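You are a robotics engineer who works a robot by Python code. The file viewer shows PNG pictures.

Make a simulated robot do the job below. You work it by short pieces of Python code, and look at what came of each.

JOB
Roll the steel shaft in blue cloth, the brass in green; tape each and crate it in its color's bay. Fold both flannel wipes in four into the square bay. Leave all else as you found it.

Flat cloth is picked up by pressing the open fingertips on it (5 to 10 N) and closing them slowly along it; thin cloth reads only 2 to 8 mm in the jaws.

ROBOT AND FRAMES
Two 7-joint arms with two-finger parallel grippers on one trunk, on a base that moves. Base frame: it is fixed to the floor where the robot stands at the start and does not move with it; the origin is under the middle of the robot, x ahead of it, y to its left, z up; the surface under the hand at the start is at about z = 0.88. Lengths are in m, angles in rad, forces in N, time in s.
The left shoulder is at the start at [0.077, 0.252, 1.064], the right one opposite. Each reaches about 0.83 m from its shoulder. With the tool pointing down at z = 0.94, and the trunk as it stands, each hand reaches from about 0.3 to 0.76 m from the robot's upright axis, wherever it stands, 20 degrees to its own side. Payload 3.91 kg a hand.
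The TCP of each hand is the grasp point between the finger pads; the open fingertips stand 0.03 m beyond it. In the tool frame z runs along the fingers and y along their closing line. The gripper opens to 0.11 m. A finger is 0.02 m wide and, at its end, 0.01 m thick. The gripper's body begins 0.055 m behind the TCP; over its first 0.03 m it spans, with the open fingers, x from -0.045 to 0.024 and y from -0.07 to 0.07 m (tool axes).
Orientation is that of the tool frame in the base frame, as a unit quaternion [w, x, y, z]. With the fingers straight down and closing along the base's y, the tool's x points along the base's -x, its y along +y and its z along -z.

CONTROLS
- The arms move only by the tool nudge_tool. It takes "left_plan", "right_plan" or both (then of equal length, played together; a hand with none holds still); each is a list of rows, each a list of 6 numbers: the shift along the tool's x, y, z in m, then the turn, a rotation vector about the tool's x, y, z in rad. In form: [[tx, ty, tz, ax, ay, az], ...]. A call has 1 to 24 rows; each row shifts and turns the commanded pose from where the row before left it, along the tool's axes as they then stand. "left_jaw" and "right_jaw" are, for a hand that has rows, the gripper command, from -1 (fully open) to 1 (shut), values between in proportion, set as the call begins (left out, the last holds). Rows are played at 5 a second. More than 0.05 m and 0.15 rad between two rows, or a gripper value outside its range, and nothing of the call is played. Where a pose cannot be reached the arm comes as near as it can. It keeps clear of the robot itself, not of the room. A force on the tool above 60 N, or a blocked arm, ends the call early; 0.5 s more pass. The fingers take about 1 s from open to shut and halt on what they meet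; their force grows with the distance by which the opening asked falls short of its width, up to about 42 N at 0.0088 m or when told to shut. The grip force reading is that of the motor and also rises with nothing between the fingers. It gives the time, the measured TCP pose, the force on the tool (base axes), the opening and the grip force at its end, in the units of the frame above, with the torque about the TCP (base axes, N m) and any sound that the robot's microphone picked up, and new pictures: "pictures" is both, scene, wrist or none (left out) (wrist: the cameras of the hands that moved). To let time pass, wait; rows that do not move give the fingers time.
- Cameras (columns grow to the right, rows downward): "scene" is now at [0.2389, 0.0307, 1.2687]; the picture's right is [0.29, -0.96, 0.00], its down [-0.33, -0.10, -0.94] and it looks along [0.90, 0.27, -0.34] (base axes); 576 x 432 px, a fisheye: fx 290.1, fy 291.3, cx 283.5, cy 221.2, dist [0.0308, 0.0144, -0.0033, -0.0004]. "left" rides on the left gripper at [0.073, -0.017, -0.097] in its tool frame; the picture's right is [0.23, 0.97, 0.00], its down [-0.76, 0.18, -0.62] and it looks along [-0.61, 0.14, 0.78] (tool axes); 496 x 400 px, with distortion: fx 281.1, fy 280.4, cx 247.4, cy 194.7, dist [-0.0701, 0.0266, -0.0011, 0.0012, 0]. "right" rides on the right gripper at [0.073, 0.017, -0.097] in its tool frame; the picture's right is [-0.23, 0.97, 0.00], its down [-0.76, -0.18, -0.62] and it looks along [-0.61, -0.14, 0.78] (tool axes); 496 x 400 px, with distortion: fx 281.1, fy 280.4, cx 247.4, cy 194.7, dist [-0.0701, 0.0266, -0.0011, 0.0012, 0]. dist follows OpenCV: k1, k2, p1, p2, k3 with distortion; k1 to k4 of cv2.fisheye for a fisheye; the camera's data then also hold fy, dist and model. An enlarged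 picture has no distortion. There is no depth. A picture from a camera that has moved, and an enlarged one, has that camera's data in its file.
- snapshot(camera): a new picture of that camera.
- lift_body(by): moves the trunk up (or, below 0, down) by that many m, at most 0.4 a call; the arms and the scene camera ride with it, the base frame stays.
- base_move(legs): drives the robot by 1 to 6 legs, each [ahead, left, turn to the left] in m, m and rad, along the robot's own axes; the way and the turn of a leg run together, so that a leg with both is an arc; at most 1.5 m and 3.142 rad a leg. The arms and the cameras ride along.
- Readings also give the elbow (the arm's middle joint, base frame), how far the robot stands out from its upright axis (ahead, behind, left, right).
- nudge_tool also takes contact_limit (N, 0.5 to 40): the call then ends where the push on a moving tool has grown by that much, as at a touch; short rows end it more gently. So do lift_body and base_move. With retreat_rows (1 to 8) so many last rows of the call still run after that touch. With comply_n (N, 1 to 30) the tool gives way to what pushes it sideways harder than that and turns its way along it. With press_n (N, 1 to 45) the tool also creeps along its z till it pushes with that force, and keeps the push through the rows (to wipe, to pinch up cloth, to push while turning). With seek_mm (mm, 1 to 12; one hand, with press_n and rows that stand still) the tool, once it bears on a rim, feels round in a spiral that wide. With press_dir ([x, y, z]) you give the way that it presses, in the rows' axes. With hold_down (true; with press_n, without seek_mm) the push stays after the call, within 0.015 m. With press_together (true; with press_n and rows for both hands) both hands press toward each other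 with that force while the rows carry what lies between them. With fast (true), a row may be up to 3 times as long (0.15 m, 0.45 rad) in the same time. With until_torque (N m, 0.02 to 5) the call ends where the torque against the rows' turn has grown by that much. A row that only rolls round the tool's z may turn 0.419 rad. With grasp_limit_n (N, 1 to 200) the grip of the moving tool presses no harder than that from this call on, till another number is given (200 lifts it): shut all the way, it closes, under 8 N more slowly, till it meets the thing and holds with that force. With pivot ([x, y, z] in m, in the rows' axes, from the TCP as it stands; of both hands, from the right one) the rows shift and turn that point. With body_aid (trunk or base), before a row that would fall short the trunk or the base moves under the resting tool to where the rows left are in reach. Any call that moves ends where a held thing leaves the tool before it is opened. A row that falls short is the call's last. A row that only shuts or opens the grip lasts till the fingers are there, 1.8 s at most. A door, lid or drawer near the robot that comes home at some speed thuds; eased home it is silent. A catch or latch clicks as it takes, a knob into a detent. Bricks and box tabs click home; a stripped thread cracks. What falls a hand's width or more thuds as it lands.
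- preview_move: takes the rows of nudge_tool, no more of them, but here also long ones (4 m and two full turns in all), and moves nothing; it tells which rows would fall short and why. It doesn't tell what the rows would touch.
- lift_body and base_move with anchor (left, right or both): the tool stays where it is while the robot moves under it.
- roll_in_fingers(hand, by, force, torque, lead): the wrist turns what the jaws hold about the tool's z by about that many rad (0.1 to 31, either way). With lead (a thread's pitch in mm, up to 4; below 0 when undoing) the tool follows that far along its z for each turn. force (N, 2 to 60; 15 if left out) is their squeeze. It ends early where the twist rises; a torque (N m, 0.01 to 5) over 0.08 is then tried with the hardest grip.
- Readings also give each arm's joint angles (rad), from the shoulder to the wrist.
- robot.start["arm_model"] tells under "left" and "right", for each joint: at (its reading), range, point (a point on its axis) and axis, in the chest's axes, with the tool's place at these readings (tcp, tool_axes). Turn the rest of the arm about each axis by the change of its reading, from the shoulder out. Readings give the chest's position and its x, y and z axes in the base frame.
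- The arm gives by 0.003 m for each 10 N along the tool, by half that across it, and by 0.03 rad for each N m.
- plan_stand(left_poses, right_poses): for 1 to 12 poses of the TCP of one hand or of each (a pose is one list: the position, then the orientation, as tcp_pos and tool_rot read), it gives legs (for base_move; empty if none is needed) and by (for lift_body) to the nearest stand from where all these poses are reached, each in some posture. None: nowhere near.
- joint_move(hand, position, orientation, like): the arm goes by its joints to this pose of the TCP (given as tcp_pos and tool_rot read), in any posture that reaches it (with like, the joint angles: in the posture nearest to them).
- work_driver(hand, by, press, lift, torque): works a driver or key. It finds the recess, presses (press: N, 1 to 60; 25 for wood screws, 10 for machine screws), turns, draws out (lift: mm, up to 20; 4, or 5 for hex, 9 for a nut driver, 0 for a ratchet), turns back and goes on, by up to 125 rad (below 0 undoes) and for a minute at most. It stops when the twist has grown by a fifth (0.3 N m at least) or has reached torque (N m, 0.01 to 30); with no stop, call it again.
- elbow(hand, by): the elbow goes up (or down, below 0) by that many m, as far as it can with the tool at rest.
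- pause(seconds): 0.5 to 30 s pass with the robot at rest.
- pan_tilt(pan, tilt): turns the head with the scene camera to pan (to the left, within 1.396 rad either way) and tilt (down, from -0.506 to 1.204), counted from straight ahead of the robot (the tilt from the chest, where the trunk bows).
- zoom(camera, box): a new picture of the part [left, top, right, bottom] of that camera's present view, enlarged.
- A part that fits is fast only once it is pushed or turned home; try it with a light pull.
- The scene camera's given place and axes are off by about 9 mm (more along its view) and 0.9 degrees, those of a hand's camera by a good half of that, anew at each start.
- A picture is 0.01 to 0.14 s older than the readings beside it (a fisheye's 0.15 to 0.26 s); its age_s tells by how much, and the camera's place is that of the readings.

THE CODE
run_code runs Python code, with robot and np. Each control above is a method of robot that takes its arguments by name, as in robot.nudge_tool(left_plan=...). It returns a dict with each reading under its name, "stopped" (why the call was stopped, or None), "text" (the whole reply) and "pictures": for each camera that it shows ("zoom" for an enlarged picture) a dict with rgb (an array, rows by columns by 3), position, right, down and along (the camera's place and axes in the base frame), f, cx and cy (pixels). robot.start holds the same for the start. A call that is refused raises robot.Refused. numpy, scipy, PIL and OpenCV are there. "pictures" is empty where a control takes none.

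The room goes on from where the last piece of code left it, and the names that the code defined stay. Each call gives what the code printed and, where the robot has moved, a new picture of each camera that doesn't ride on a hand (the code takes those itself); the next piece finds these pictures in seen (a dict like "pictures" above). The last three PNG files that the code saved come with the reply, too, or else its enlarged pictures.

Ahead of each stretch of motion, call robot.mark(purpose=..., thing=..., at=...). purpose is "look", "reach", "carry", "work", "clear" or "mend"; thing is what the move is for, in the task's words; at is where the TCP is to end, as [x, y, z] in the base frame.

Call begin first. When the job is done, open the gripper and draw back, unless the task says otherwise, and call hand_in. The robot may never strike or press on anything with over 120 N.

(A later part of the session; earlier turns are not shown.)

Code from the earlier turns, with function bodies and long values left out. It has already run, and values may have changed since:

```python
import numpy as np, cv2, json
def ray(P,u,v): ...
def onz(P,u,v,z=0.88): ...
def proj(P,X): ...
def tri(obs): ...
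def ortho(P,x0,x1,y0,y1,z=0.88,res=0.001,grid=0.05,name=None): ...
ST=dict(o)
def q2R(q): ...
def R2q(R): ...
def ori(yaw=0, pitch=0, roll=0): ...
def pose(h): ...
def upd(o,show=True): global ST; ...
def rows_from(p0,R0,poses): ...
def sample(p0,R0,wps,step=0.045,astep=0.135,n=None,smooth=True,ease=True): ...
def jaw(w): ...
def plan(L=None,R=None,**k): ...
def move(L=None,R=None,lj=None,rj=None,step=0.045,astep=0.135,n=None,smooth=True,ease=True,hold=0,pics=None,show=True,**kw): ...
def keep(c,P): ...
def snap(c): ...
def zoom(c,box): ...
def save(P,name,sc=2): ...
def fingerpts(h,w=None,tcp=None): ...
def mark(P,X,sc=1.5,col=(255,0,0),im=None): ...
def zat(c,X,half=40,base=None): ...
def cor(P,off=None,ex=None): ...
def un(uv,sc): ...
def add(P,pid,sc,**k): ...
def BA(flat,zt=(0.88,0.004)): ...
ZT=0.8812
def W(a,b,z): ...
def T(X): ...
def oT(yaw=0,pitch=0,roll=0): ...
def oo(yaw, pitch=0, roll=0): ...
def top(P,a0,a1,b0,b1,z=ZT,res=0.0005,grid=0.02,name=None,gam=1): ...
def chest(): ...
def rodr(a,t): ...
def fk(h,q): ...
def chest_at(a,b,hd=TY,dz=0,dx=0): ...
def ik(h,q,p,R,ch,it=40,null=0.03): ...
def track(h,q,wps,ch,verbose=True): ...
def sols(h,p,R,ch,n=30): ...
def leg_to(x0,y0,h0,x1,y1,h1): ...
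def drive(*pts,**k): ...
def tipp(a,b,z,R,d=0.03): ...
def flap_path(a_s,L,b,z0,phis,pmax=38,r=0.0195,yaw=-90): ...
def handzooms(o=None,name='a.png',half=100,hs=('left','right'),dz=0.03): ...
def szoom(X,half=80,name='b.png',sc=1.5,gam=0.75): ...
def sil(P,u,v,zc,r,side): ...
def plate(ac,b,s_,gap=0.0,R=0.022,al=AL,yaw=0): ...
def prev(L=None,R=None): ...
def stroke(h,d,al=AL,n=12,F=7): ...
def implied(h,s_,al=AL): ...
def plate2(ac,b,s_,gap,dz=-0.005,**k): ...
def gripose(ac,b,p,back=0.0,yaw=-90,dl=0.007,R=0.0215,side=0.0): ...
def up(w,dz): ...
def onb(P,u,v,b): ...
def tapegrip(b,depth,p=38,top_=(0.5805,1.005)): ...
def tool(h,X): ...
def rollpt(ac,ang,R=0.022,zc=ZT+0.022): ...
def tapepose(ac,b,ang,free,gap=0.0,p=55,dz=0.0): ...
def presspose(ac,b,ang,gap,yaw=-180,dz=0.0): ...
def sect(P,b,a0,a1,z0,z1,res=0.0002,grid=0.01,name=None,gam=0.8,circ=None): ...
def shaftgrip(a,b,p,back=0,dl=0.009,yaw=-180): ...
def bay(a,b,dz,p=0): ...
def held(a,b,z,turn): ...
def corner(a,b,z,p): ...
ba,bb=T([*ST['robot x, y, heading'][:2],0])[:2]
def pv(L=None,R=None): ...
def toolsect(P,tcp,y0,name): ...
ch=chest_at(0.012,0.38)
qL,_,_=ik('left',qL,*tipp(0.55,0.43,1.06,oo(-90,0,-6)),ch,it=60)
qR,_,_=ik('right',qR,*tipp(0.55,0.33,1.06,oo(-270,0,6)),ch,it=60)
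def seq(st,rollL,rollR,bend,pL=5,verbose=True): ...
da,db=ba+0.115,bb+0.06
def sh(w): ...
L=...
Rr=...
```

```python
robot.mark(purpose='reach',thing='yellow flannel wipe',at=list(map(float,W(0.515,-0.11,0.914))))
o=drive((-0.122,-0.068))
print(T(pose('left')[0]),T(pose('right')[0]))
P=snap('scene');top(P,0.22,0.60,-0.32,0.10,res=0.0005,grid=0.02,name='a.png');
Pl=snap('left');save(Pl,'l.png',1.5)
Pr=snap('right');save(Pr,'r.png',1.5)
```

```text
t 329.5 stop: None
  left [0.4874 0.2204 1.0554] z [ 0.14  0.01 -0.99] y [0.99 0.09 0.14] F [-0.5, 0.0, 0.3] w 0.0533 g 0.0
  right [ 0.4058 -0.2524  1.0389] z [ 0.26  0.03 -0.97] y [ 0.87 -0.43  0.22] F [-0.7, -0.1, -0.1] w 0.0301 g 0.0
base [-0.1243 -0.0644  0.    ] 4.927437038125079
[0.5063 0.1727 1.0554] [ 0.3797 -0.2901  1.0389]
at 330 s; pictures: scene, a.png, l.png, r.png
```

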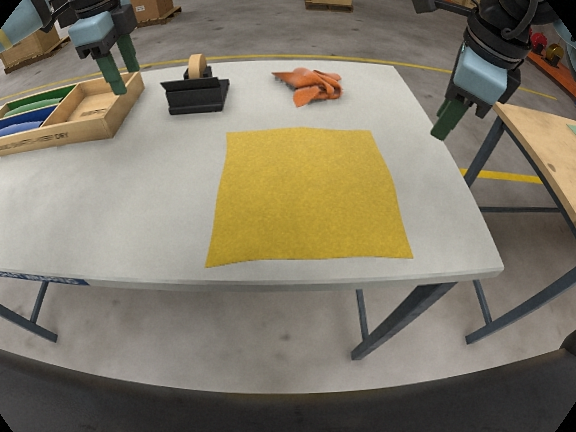

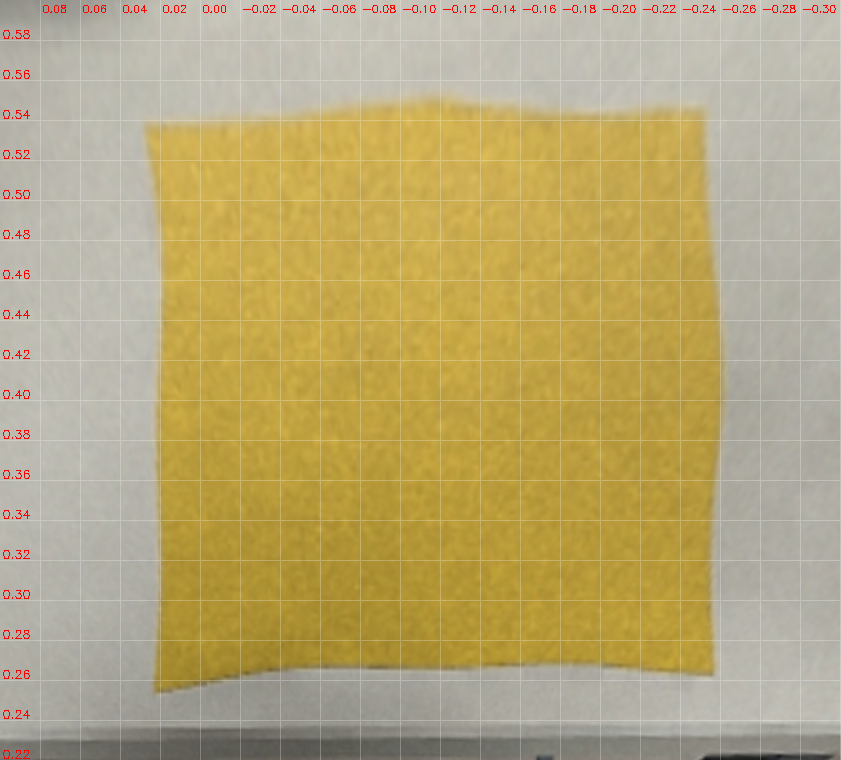

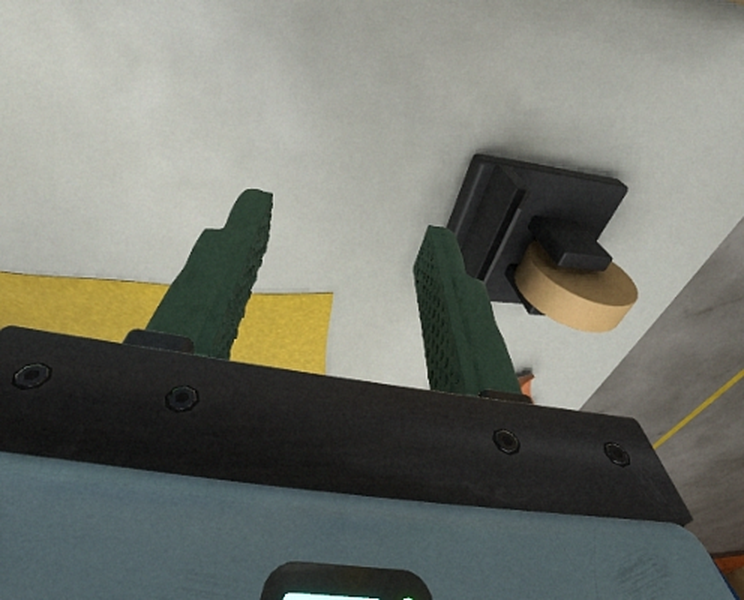

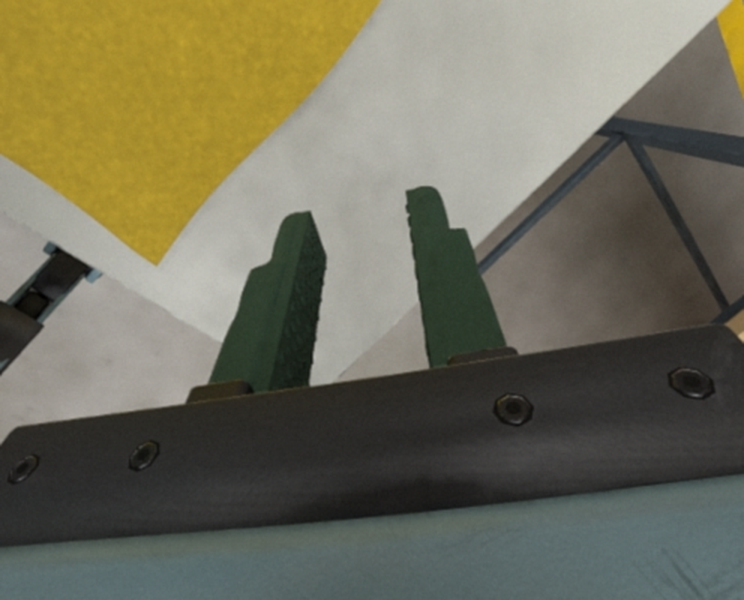

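```python
FL_=(0.520,-0.113);NR_=(0.297,-0.117)
robot.mark(purpose='reach',thing='yellow flannel wipe',at=list(map(float,W(*FL_,0.914))))
L=[tipp(0.515,0.0,0.99,oo(-140,6)),tipp(0.52,-0.095,0.945,oo(-175,4)),tipp(*FL_,0.915,oo(-180,3))]
Rr=[tipp(0.335,-0.20,0.985,oo(-155,7)),tipp(0.302,-0.13,0.945,oo(-177,1)),tipp(*NR_,0.915,oo(-180,0))]
if prev(L,Rr):
    o=move(L=L,R=Rr,lj=jaw(0.03),rj=jaw(0.03),pics='wrist')
    Pl,Pr=o['pictures']['left'],o['pictures']['right']
    top(Pl,0.36,0.60,-0.30,0.08,res=0.0005,grid=0.02,name='a.png');top(Pr,0.20,0.44,-0.30,0.08,res=0.0005,grid=0.02,name='b.png');
    print(T(pose('left')[0]),T(pose('right')[0]))
```

```text
left hand would fall short: row 3 (row 3: the arm would meet the robot's body; short by 0.022 m and 0.052 rad; no clear posture reaches the last pose from here; it does with the base 0.1 m ahead and 0.0 to the left; it does with the tool turned by [0.017, -0.262, 0.0] rad about the base axes; with body_aid the robot looks for a place from which the rows are in reach)
at 330 s; pictures: scene
```

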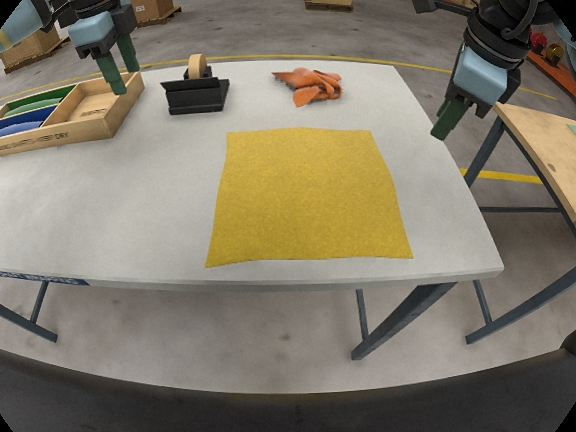

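```python
for a_,p_ in [(0.52,6),(0.52,8),(0.52,10),(0.515,6),(0.51,6),(0.51,4),(0.505,3)]:
    L=[tipp(0.515,0.0,0.99,oo(-140,8)),tipp(a_,-0.095,0.945,oo(-175,p_+2)),tipp(a_,-0.113,0.915,oo(-180,p_)),tipp(a_,-0.113,0.88,oo(-180,p_)),tipp(a_,-0.115,1.04,oo(-180,14,-8))]
    print(a_,p_,pv(L,None)[:170])
```

```text
0.52 6 every row is in reach
0.52 8 every row is in reach
0.52 10 every row is in reach
0.515 6 every row is in reach
0.51 6 every row is in reach
0.51 4 every row is in reach
0.505 3 every row is in reach
at 330 s; pictures: scene
```

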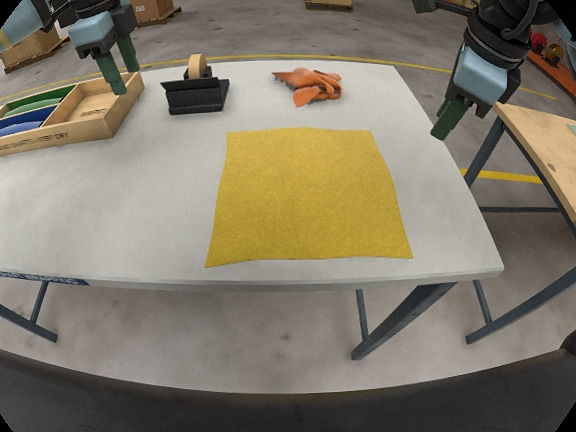

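```python
FL_=(0.515,-0.113);NR_=(0.299,-0.117)
robot.mark(purpose='reach',thing='yellow flannel wipe',at=list(map(float,W(*FL_,0.914))))
L=[tipp(0.512,0.0,0.99,oo(-140,9)),tipp(0.514,-0.095,0.945,oo(-175,9)),tipp(0.513,FL_[1],0.912,oo(-180,7))]
Rr=[tipp(0.335,-0.20,0.985,oo(-155,7)),tipp(0.302,-0.13,0.945,oo(-177,1)),tipp(*NR_,0.912,oo(-180,0))]
if prev(L,Rr):
    o=move(L=L,R=Rr,lj=jaw(0.03),rj=jaw(0.03),pics='wrist')
    Pl,Pr=o['pictures']['left'],o['pictures']['right']
    top(Pl,0.36,0.60,-0.30,0.08,res=0.0005,grid=0.02,name='a.png');top(Pr,0.20,0.44,-0.30,0.08,res=0.0005,grid=0.02,name='b.png');
    print(T(pose('left')[0]),T(pose('right')[0]))
```

```text
every row is in reach
t 332.7 stop: None
  left [ 0.5179 -0.0625  0.9413] z [ 0.12  0.01 -0.99] y [ 0.1 -1.   0. ] F [-0.6, 0.3, 0.4] w 0.0302 g 0.0
  right [ 0.3089 -0.0864  0.9422] z [ 0. -0. -1.] y [ 0.1 -1.   0. ] F [-0.1, 0.0, 0.2] w 0.0301 g 0.0
  > left joints allow a turn about the tool's z of: [0.698, -5.236]
  > right joints allow a turn about the tool's z of: [1.745, -4.538]
[ 0.5095 -0.1119  0.9413] [ 0.2992 -0.1156  0.9422]
at 333 s; pictures: scene, a.png, b.png
```

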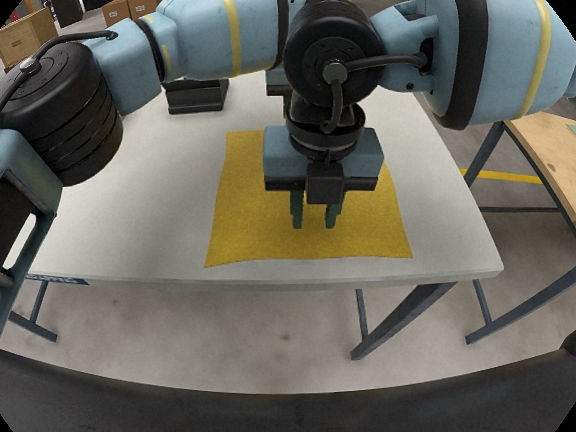

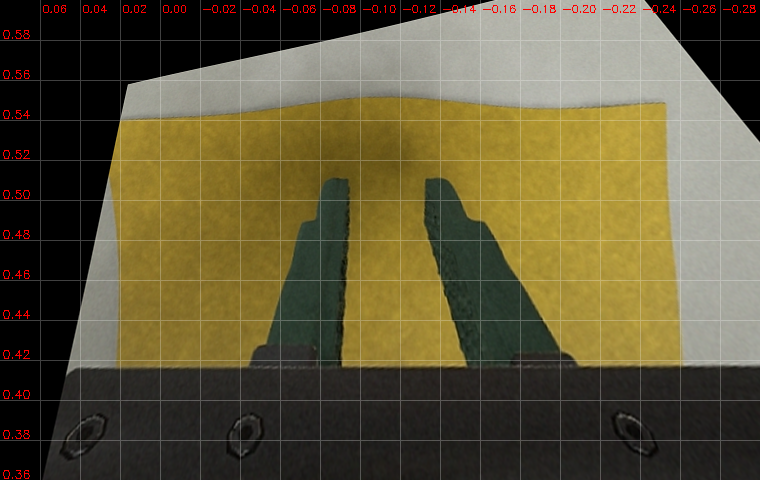

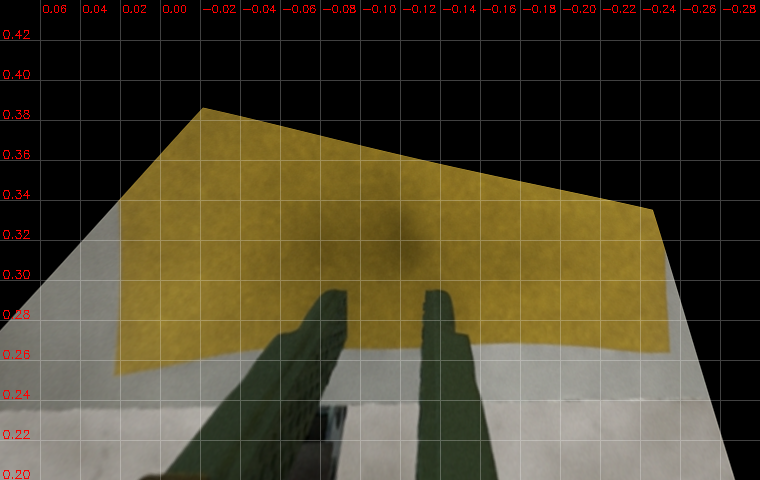

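```python
L=[tipp(0.515,-0.1142,0.8885,oo(-180,7))];Rr=[tipp(0.299,-0.1165,0.886,oo(-180,0))]
o=move(L=L,R=Rr,step=0.012,contact_limit=8)
robot.mark(purpose='work',thing='yellow flannel wipe',at=list(map(float,W(0.515,-0.114,0.914))))
Z=[[0.]*6]
o=upd(robot.nudge_tool(left_plan=Z*5,right_plan=Z*5,press_n=7))
print(T(pose('left')[0]),T(pose('right')[0]),o.get('left_mean force'),o.get('right_mean force'))
if min(o['left_wrist_force'][2],o['right_wrist_force'][2])>4:
    o=upd(robot.nudge_tool(left_plan=Z*8,right_plan=Z*8,left_jaw=1,right_jaw=1,press_n=7,grasp_limit_n=7,pictures='wrist'))
    for c,P in o['pictures'].items(): keep(c,P)
    handzooms(o,'a.png',100)
    save(o['pictures']['left'],'l.png',1.4)
```

```text
t 334.3 stop: None
  left [ 0.5202 -0.0643  0.9191] z [ 0.12  0.01 -0.99] y [ 0.1 -1.   0. ] F [-0.3, 0.1, 0.4] w 0.0302 g 0.0
  right [ 0.3092 -0.0872  0.9157] z [ 0.    0.01 -1.  ] y [ 0.1  -1.   -0.01] F [-0.3, 0.4, 0.1] w 0.0301 g 0.0
  > left joints allow a turn about the tool's z of: [0.698, -5.236]
  > right joints allow a turn about the tool's z of: [1.745, -4.538]
t 335.4 stop: None
  left [ 0.5206 -0.0646  0.9153] z [ 0.13  0.01 -0.99] y [ 0.1 -1.   0. ] F [0.2, 0.2, 7.6] w 0.0302 g 0.0
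  right [ 0.309  -0.0871  0.9112] z [-0.    0.01 -1.  ] y [ 0.1  -1.   -0.01] F [0.7, -1.0, 6.8] w 0.0301 g 0.1
  > left joints allow a turn about the tool's z of: [0.698, -5.236]
  > right joints allow a turn about the tool's z of: [1.745, -4.538]
[ 0.512  -0.1142  0.9153] [ 0.2992 -0.1163  0.9112] [-0.06, 0.19, 4.32] [0.51, -0.47, 3.7]
t 339.0 stop: None
  left [ 0.5205 -0.0648  0.9153] z [ 0.13  0.01 -0.99] y [ 0.09 -1.   -0.  ] F [0.2, 0.5, 7.2] w 0.0024 g 9.4
  right [ 0.3089 -0.0867  0.9113] z [-0.    0.01 -1.  ] y [ 0.1  -1.   -0.01] F [0.6, 1.0, 6.7] w 0.0024 g 9.7
  > left joints allow a turn about the tool's z of: [0.698, -5.236]
  > right joints allow a turn about the tool's z of: [1.745, -4.538]
at 339 s; pictures: scene, a.png, l.png
```

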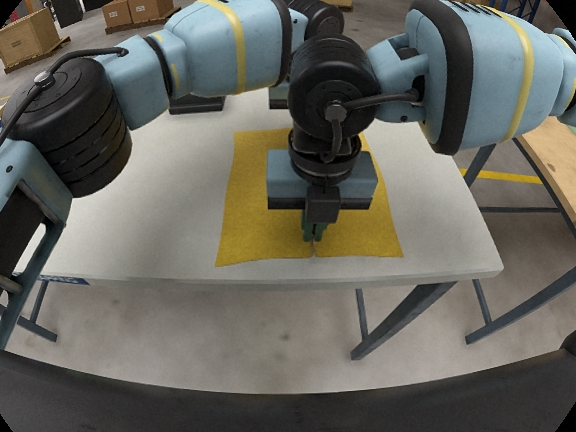

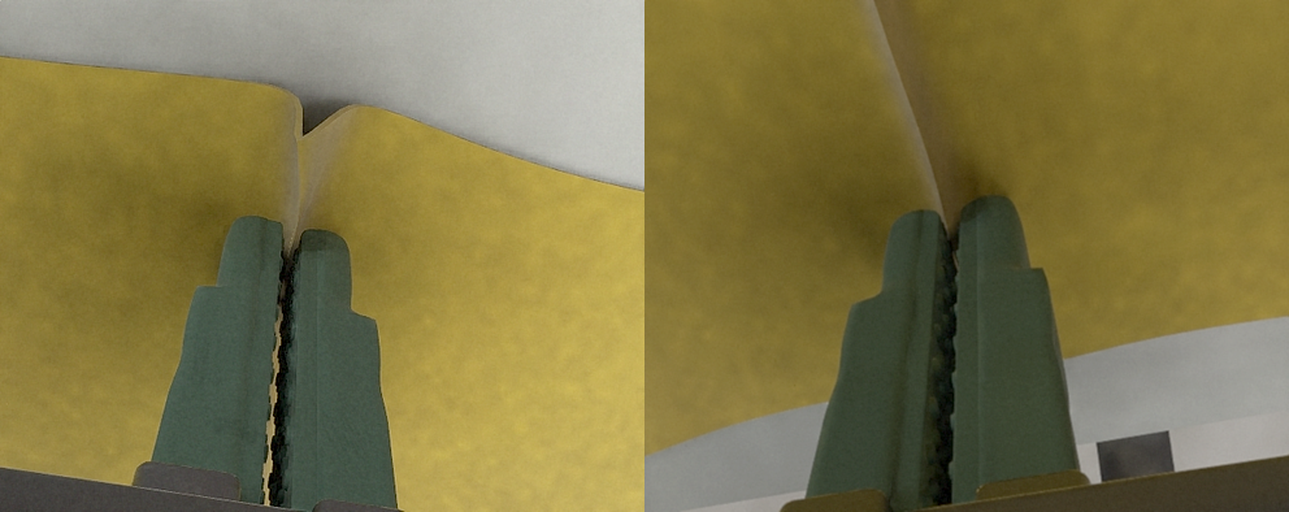

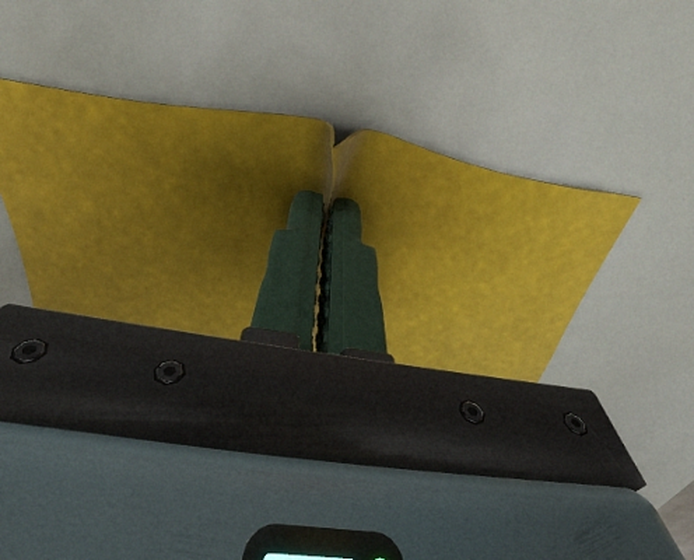

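```python
def tipof(h):
    p,R=pose(h);return T(p+R.apply([0,0,0.03]))
tl,tr=tipof('left'),tipof('right');print(tl,tr)
def both(db,z,roll,da=0):
    return tipp(tl[0]+da,tl[1]+db,z+tl[2]-0.884,oo(-180,7,roll)),tipp(tr[0]+da,tr[1]+db,z+tr[2]-0.884+0.001,oo(-180,0,roll))
path=[(0,0.92,0,0),(0.002,0.98,-3,-0.003),(0.008,1.012,-7,-0.005),(0.04,1.004,-10,0),(0.09,0.96,-13,0.01),(0.135,0.912,-15,0.018),(0.16,0.892,-15,0.02),(0.175,0.915,-12,0.02)]
ws=[both(*p) for p in path]
ok=prev([w[0] for w in ws],[w[1] for w in ws])
```

```text
[ 0.5157 -0.1143  0.8855] [ 0.2992 -0.1157  0.8813]
right hand would fall short: row 7, 8 (row 7: the arm would meet the robot's body; short by 0.011 m and 0.0 rad; the last pose is in reach with the trunk moved by 0.1 m; with body_aid the robot looks for a place from which the rows are in reach)
at 339 s; pictures: scene
```

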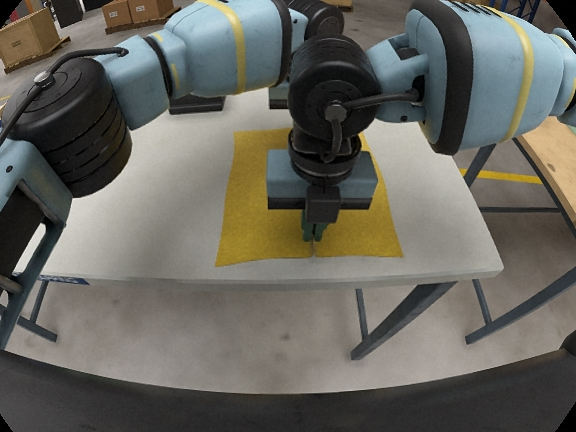

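```python
for da,rl,b0,b1 in [(0,-15,-0.01,0.145),(-0.01,-15,-0.01,0.145),(0,-12,-0.01,0.145),(0,-12,-0.015,0.14),(0.0,-10,0,0.155)]:
    path=[(0,0.92,0,0),(b0*0.5,0.98,-6,-0.003),(b0,1.012,-10,-0.005),(b0+0.035,1.004,-10,da*0.3),(b0+0.085,0.96,rl,da),(b1-0.025,0.912,rl,da),(b1,0.892,rl,da),(b1+0.012,0.915,rl+3,da)]
    ws=[both(*p) for p in path]
    print(da,rl,b0,b1,pv([w[0] for w in ws],[w[1] for w in ws])[:150])
```

```text
0 -15 -0.01 0.145 every row is in reach
-0.01 -15 -0.01 0.145 every row is in reach
0 -12 -0.01 0.145 every row is in reach
0 -12 -0.015 0.14 every row is in reach
0.0 -10 0 0.155 every row is in reach
at 339 s; pictures: scene
```

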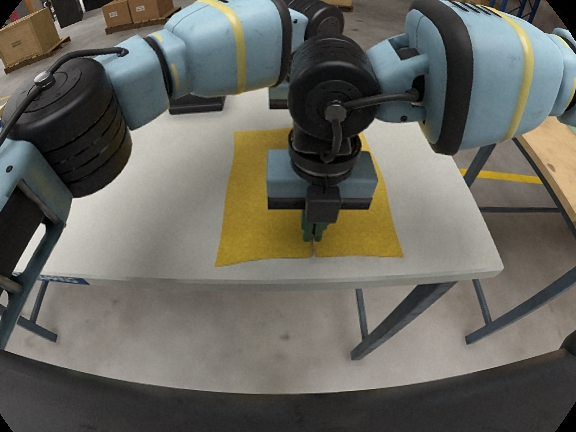

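```python
path=[(0,0.92,0,0),(-0.004,0.98,-6,-0.003),(-0.008,1.014,-9,-0.005)]
ws=[both(*p) for p in path]
robot.mark(purpose='work',thing='yellow flannel wipe',at=list(map(float,ws[-1][0][0])))
o=move(L=[w[0] for w in ws],R=[w[1] for w in ws],lj=1,rj=1,step=0.02,grasp_limit_n=25,pics='wrist')
print(tipof('left'),tipof('right'))
save(o['pictures']['left'],'l.png',1.4);save(o['pictures']['right'],'r.png',1.4)
szoom(W(0.33,-0.12,0.94),110,'b.png',1.3)
```

```text
t 341.1 stop: None
  left [ 0.5173 -0.0686  1.042 ] z [ 0.13 -0.14 -0.98] y [ 0.08 -0.98  0.15] F [-1.6, -0.1, 0.2] w 0.0022 g 24.7
  right [ 0.3049 -0.0908  1.0383] z [ 0.01 -0.16 -0.99] y [ 0.09 -0.98  0.16] F [1.5, 0.4, -0.3] w 0.0022 g 25.8
  > left joints allow a turn about the tool's z of: [0.698, -5.236]
  > right joints allow a turn about the tool's z of: [1.745, -4.538]
[ 0.5117 -0.1225  1.0125] [ 0.2947 -0.1243  1.0087]
at 343 s; pictures: scene, l.png, r.png, b.png
```

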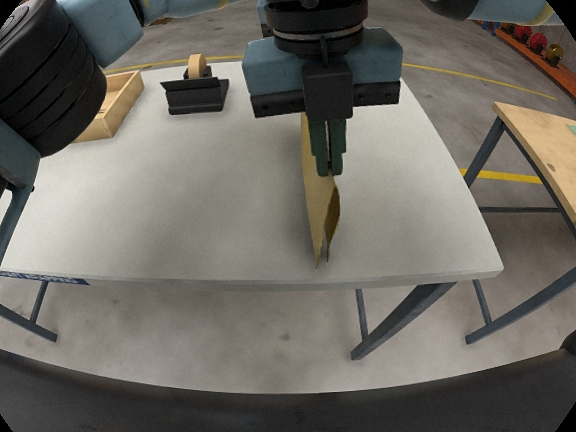

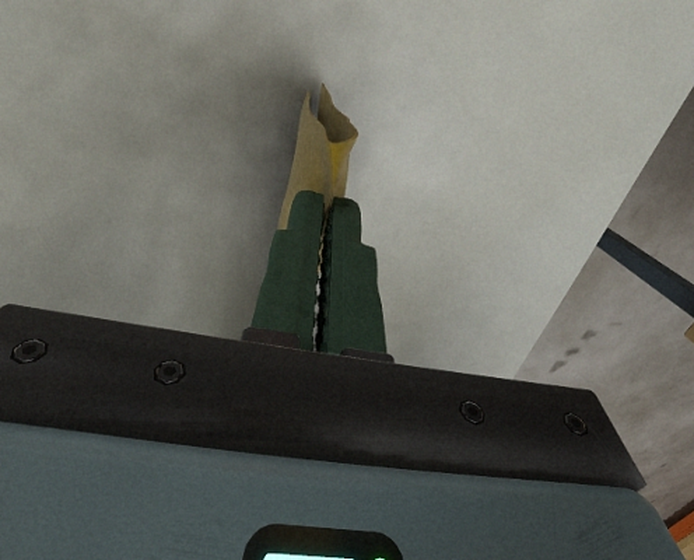

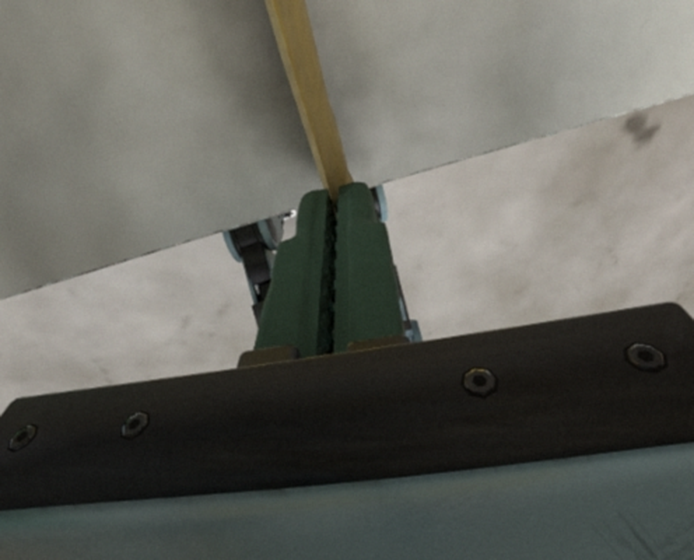

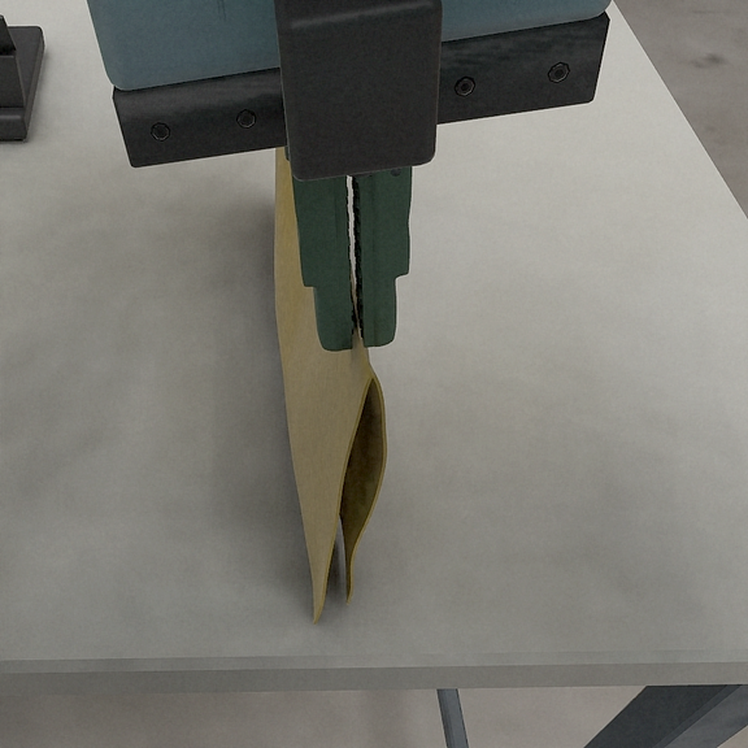

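```python
path=[(0.025,1.002,-11,-0.003),(0.06,0.976,-13,0),(0.095,0.942,-15,0),(0.125,0.91,-15,0),(0.145,0.891,-15,0)]
ws=[both(*p) for p in path]
robot.mark(purpose='work',thing='yellow flannel wipe',at=list(map(float,ws[-1][0][0])))
o=move(L=[w[0] for w in ws],R=[w[1] for w in ws],step=0.017,pics='wrist')
print(tipof('left'),tipof('right'))
save(o['pictures']['left'],'l.png',1.4);save(o['pictures']['right'],'r.png',1.4)
szoom(W(0.36,-0.04,0.89),110,'b.png',1.3)
```

```text
t 347.1 stop: None
  left [0.5071 0.087  0.9201] z [ 0.14 -0.25 -0.96] y [ 0.06 -0.96  0.26] F [-1.4, -0.3, 0.3] w 0.0022 g 24.1
  right [0.2941 0.0652 0.9185] z [ 0.02 -0.26 -0.97] y [ 0.09 -0.96  0.26] F [0.9, 0.9, -0.1] w 0.0022 g 25.6
  > left joints allow a turn about the tool's z of: [0.698, -5.411]
  > right joints allow a turn about the tool's z of: [0.0, -4.538]
[0.5166 0.0302 0.8913] [0.2988 0.029  0.8895]
at 347 s; pictures: scene, l.png, r.png, b.png
```

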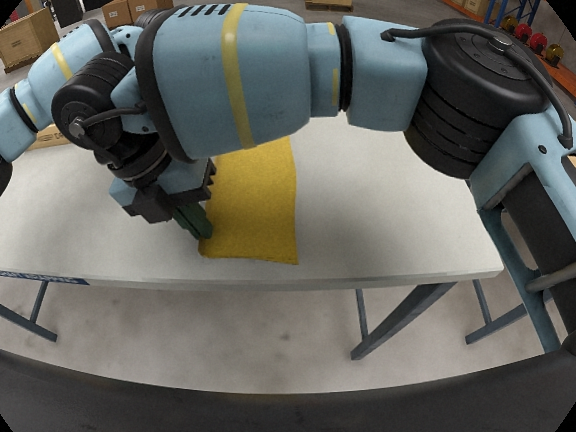

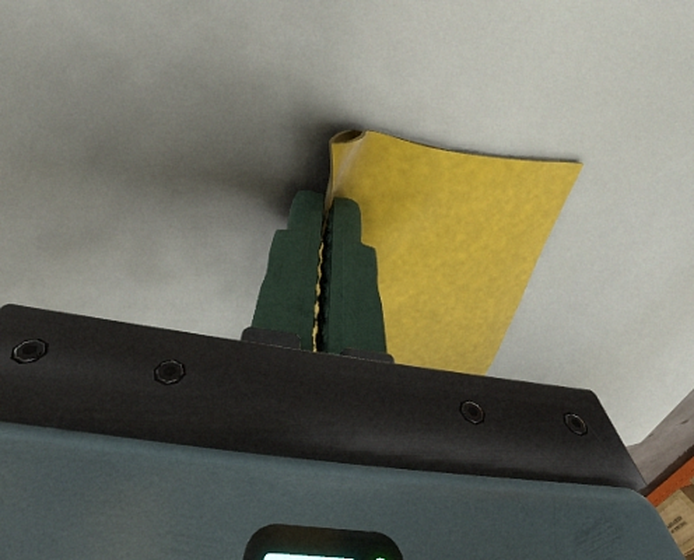

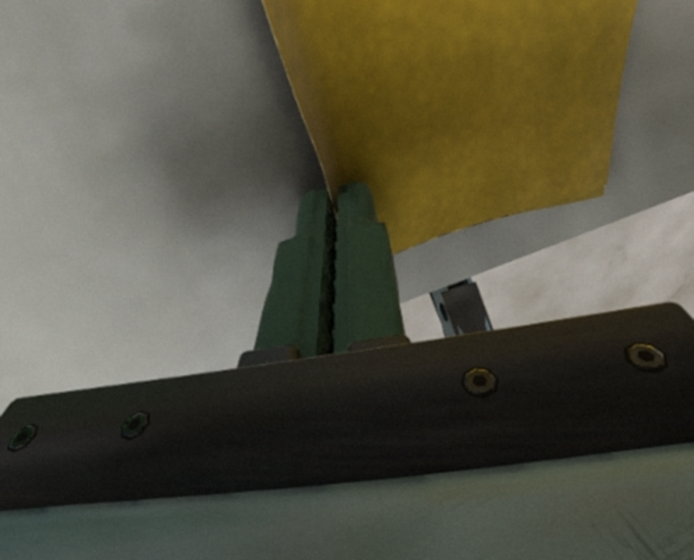

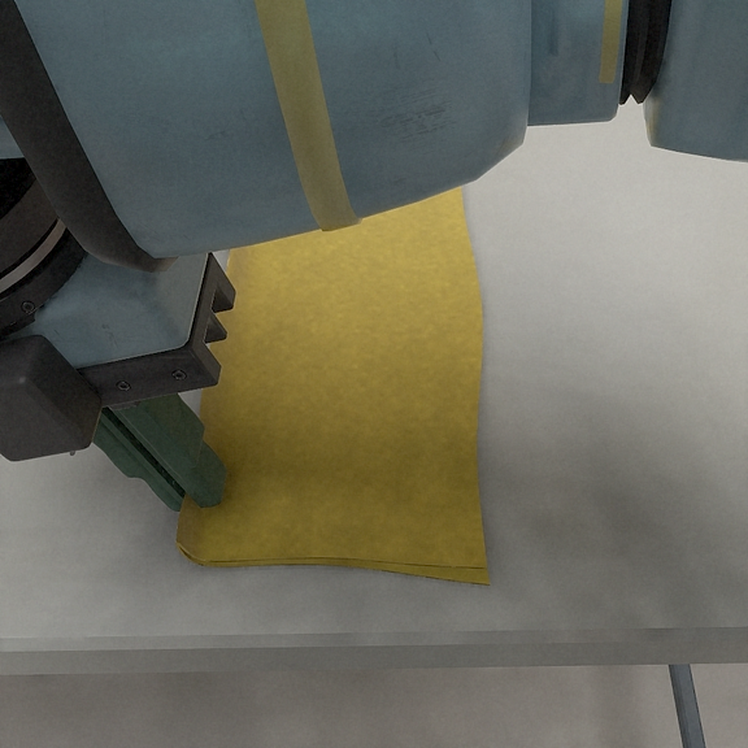

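```python
l0,r0=both(0.149,0.896,-14,0);l1,r1=both(0.153,0.925,-9,0)
L=[l1,tipp(0.49,0.055,0.95,oo(-140,4,-7)),tipp(0.43,0.05,0.945,oo(-98,0,-7)),tipp(0.406,0.025,0.92,oo(-90,0,-7))]
Rr=[r1,tipp(0.315,-0.05,0.95,oo(-215,0,2)),tipp(0.375,-0.10,0.945,oo(-262,0,7)),tipp(0.404,-0.08,0.92,oo(-270,0,7))]
if prev([l0]+L,[r0]+Rr):
    robot.mark(purpose='clear',thing='yellow flannel wipe',at=list(map(float,l1[0])))
    o=move(L=[l0],R=[r0],lj=jaw(0.03),rj=jaw(0.03),n=2,hold=1,grasp_limit_n=200)
    robot.mark(purpose='reach',thing='yellow flannel wipe',at=list(map(float,L[-1][0])))
    o=move(L=L,R=Rr,pics='wrist')
    print(tipof('left'),tipof('right'))
    Pl,Pr=o['pictures']['left'],o['pictures']['right']
    a_=top(Pl,0.22,0.60,-0.14,0.08,z=ZT+0.002,res=0.0005,grid=0.02);b_=top(Pr,0.22,0.60,-0.14,0.08,z=ZT+0.002,res=0.0005,grid=0.02);c_=top(snap('scene'),0.22,0.60,-0.14,0.08,z=ZT+0.002,res=0.0005,grid=0.02)
    save(np.hstack([a_,b_,c_]),'a.png',1)
    szoom(W(0.40,-0.03,0.92),110,'b.png',1.3)
```

```text
every row is in reach
t 348.7 stop: None
  left [0.506  0.0903 0.9271] z [ 0.14 -0.23 -0.96] y [ 0.06 -0.97  0.24] F [-0.2, -0.1, 0.1] w 0.0302 g 0.1
  right [0.2929 0.0681 0.9236] z [ 0.02 -0.25 -0.97] y [ 0.1  -0.96  0.25] F [0.2, -0.1, -0.3] w 0.0302 g 0.1
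  > left joints allow a turn about the tool's z of: [0.698, -5.411]
  > right joints allow a turn about the tool's z of: [0.349, -4.538]
t 352.0 stop: None
  left [0.4019 0.0685 0.9493] z [ 0.01 -0.12 -0.99] y [1.  0.1 0. ] F [0.0, 0.1, 0.0] w 0.0302 g 0.1
  right [ 0.4108 -0.0437  0.9494] z [-0.01  0.12 -0.99] y [-1.   -0.09  0.  ] F [-0.4, -0.1, 0.3] w 0.0302 g 0.2
  > left joints allow a turn about the tool's z of: [2.618, -3.84]
  > right joints allow a turn about the tool's z of: [0.175, -5.76]
[0.4067 0.026  0.9195] [ 0.4047 -0.0793  0.9196]
at 352 s; pictures: scene, a.png, b.png
```

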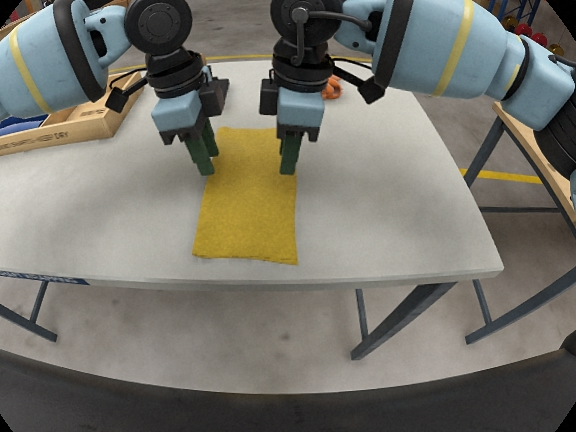

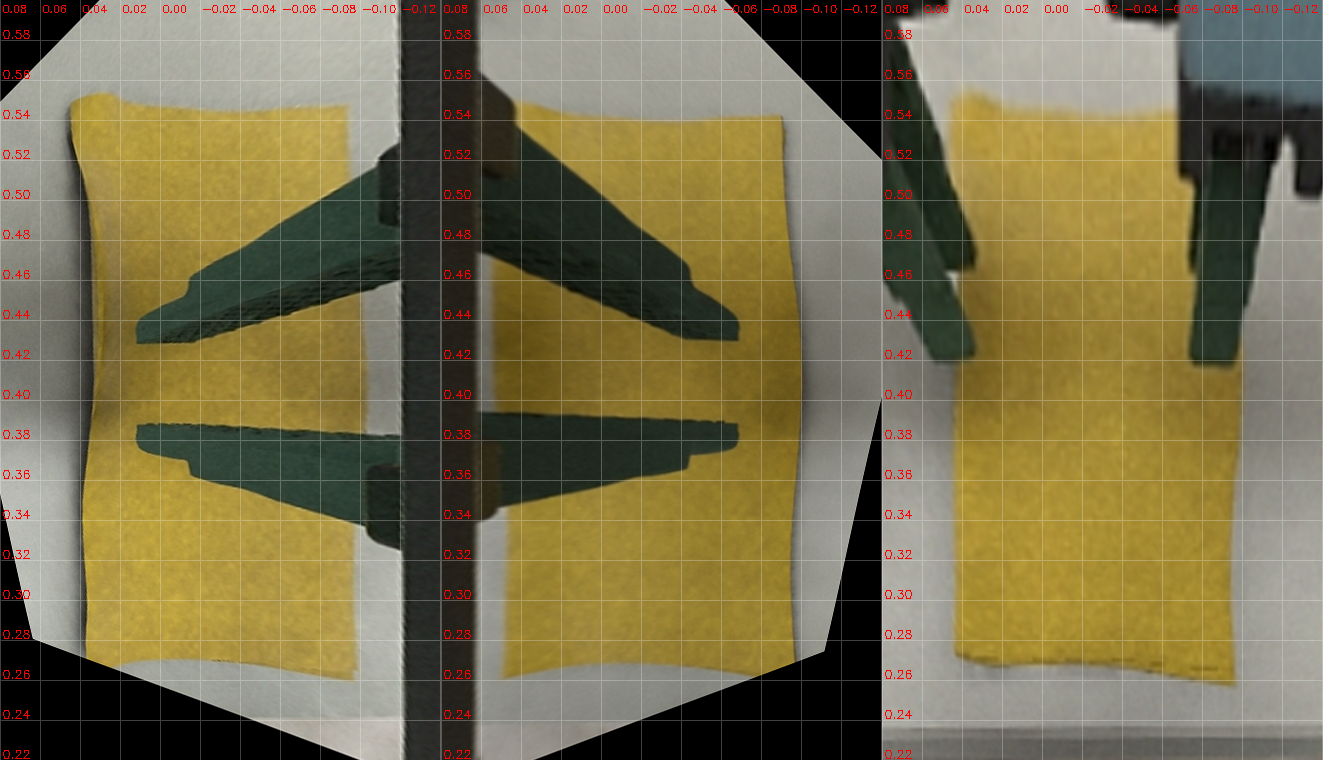

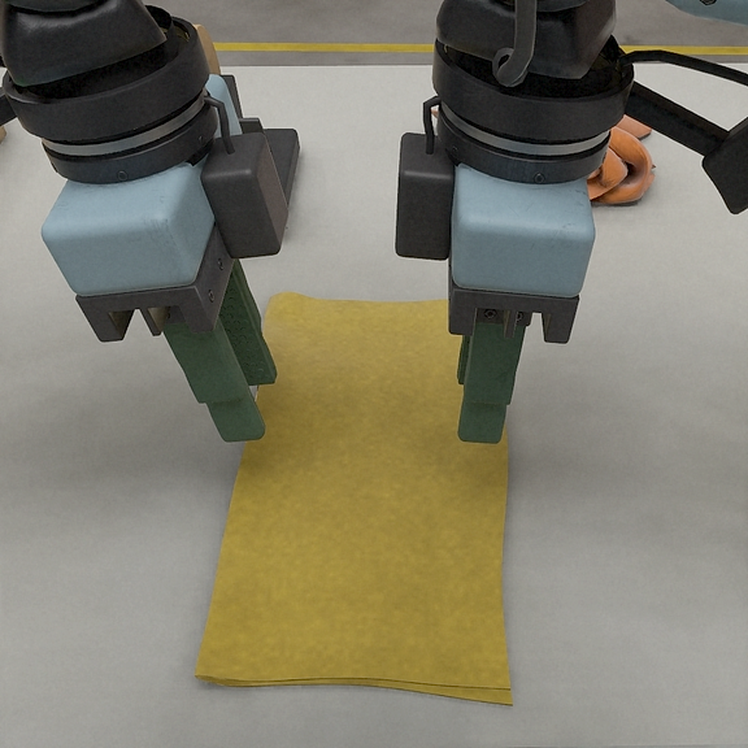

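```python
Pl=snap('left')
Z1=zat('left',W(0.45,0.035,0.886),110,Pl);save(Z1,'a.png',2)
save(Pl,'l.png',1.5)
szoom(W(0.45,0.035,0.89),45,'b.png',1.3)
```

```text
at 352 s; pictures: a.png, l.png, b.png
```

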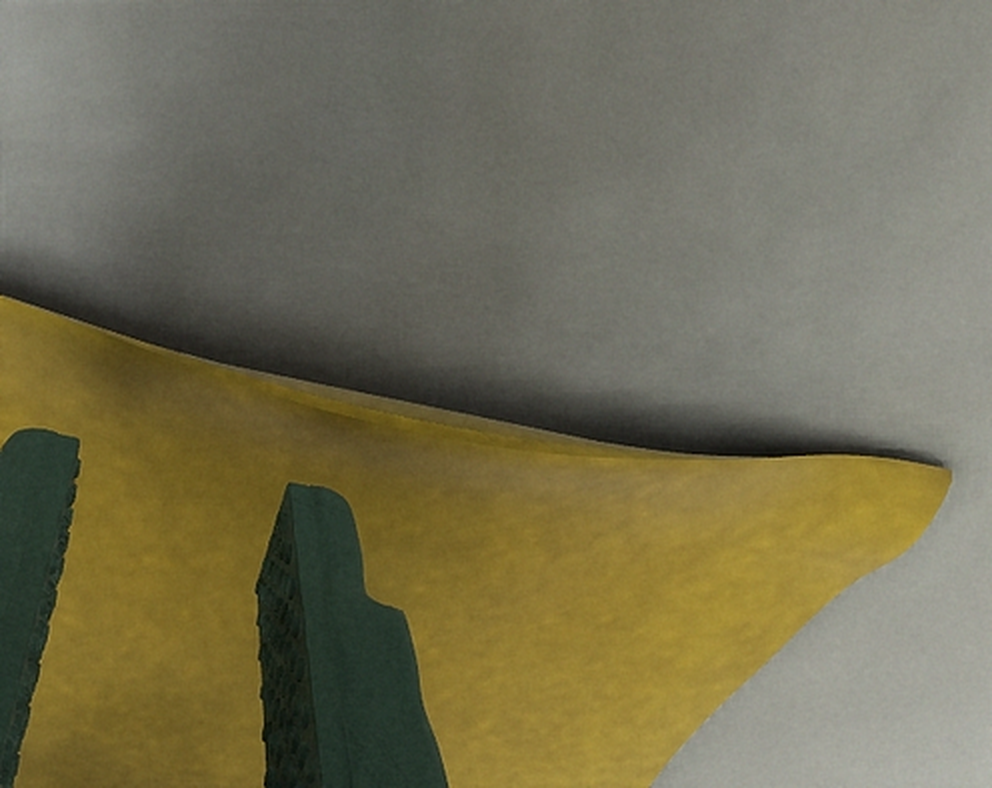

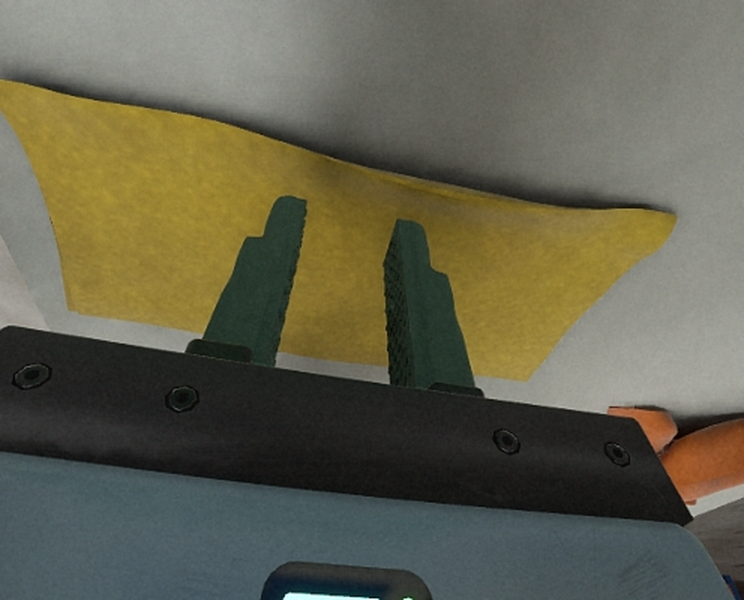

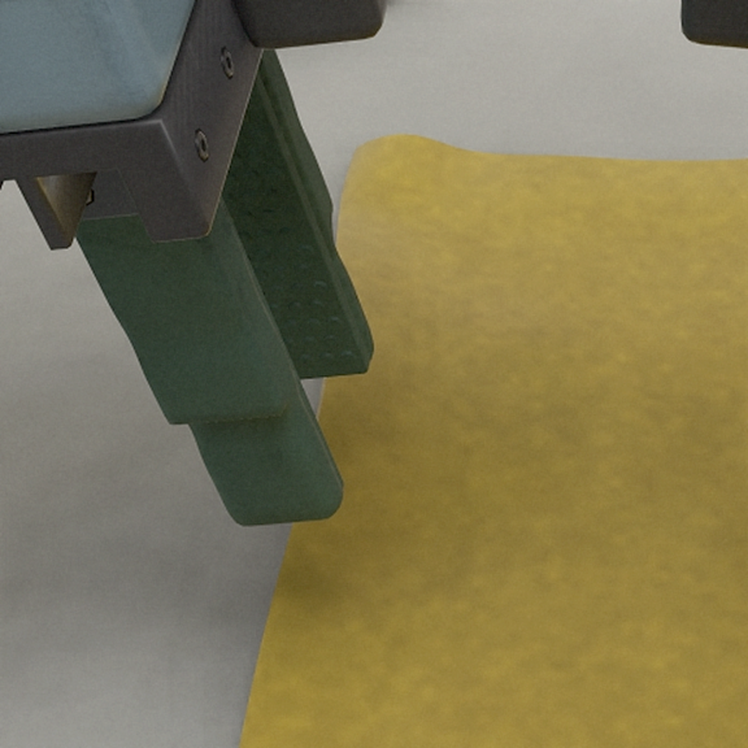

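```python
L=[tipp(0.4085,0.018,0.897,oo(-90,0,-7)),tipp(0.4085,0.023,0.8895,oo(-90,0,-7))]
Rr=[tipp(0.4045,-0.079,0.896,oo(-270,0,7)),tipp(0.4045,-0.076,0.8875,oo(-270,0,7))]
if prev(L,Rr):
    o=move(L=L,R=Rr,lj=jaw(0.034),rj=jaw(0.034),step=0.01,contact_limit=8)
    robot.mark(purpose='work',thing='yellow flannel wipe',at=list(map(float,L[-1][0])))
    o=upd(robot.nudge_tool(left_plan=Z*5,right_plan=Z*5,press_n=8))
    print(tipof('left'),tipof('right'))
    if min(o['left_wrist_force'][2],o['right_wrist_force'][2])>4:
        o=upd(robot.nudge_tool(left_plan=Z*8,right_plan=Z*8,left_jaw=1,right_jaw=1,press_n=8,grasp_limit_n=7,pictures='wrist'))
        for c,P in o['pictures'].items(): keep(c,P)
        handzooms(o,'a.png',100)
        szoom(W(0.40,-0.03,0.90),100,'b.png',1.3)
```

```text
every row is in reach
t 353.9 stop: None
  left [0.4028 0.0654 0.9194] z [ 0.01 -0.12 -0.99] y [1.  0.1 0. ] F [-0.2, 0.0, -0.3] w 0.0342 g 0.1
  right [ 0.4095 -0.0411  0.9168] z [-0.01  0.13 -0.99] y [-1.  -0.1  0. ] F [-0.3, 0.1, 0.4] w 0.0342 g 0.0
  > left joints allow a turn about the tool's z of: [2.443, -3.491]
  > right joints allow a turn about the tool's z of: [0.175, -5.76]
t 355.1 stop: None
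  left [0.4029 0.0644 0.9156] z [ 0.01 -0.12 -0.99] y [1.   0.09 0.  ] F [-0.6, 1.3, 8.0] w 0.0342 g 0.0
  right [ 0.4093 -0.0403  0.914 ] z [-0.01  0.13 -0.99] y [-1.  -0.1 -0. ] F [0.7, 0.2, 7.2] w 0.0342 g 0.1
  > left joints allow a turn about the tool's z of: [2.443, -3.491]
  > right joints allow a turn about the tool's z of: [0.175, -5.76]
[0.4072 0.0218 0.8858] [ 0.4036 -0.0755  0.8842]
t 358.9 stop: None
  left [0.4035 0.0636 0.9156] z [ 0.02 -0.13 -0.99] y [1.   0.09 0.  ] F [0.6, -0.9, 8.3] w 0.0026 g 22.3
  right [ 0.4088 -0.0396  0.9139] z [-0.01  0.13 -0.99] y [-1.   -0.1  -0.01] F [-1.4, 1.3, 8.6] w 0.0026 g 10.0
  > left joints allow a turn about the tool's z of: [2.443, -3.491]
  > right joints allow a turn about the tool's z of: [0.175, -5.76]
at 359 s; pictures: scene, a.png, b.png
```

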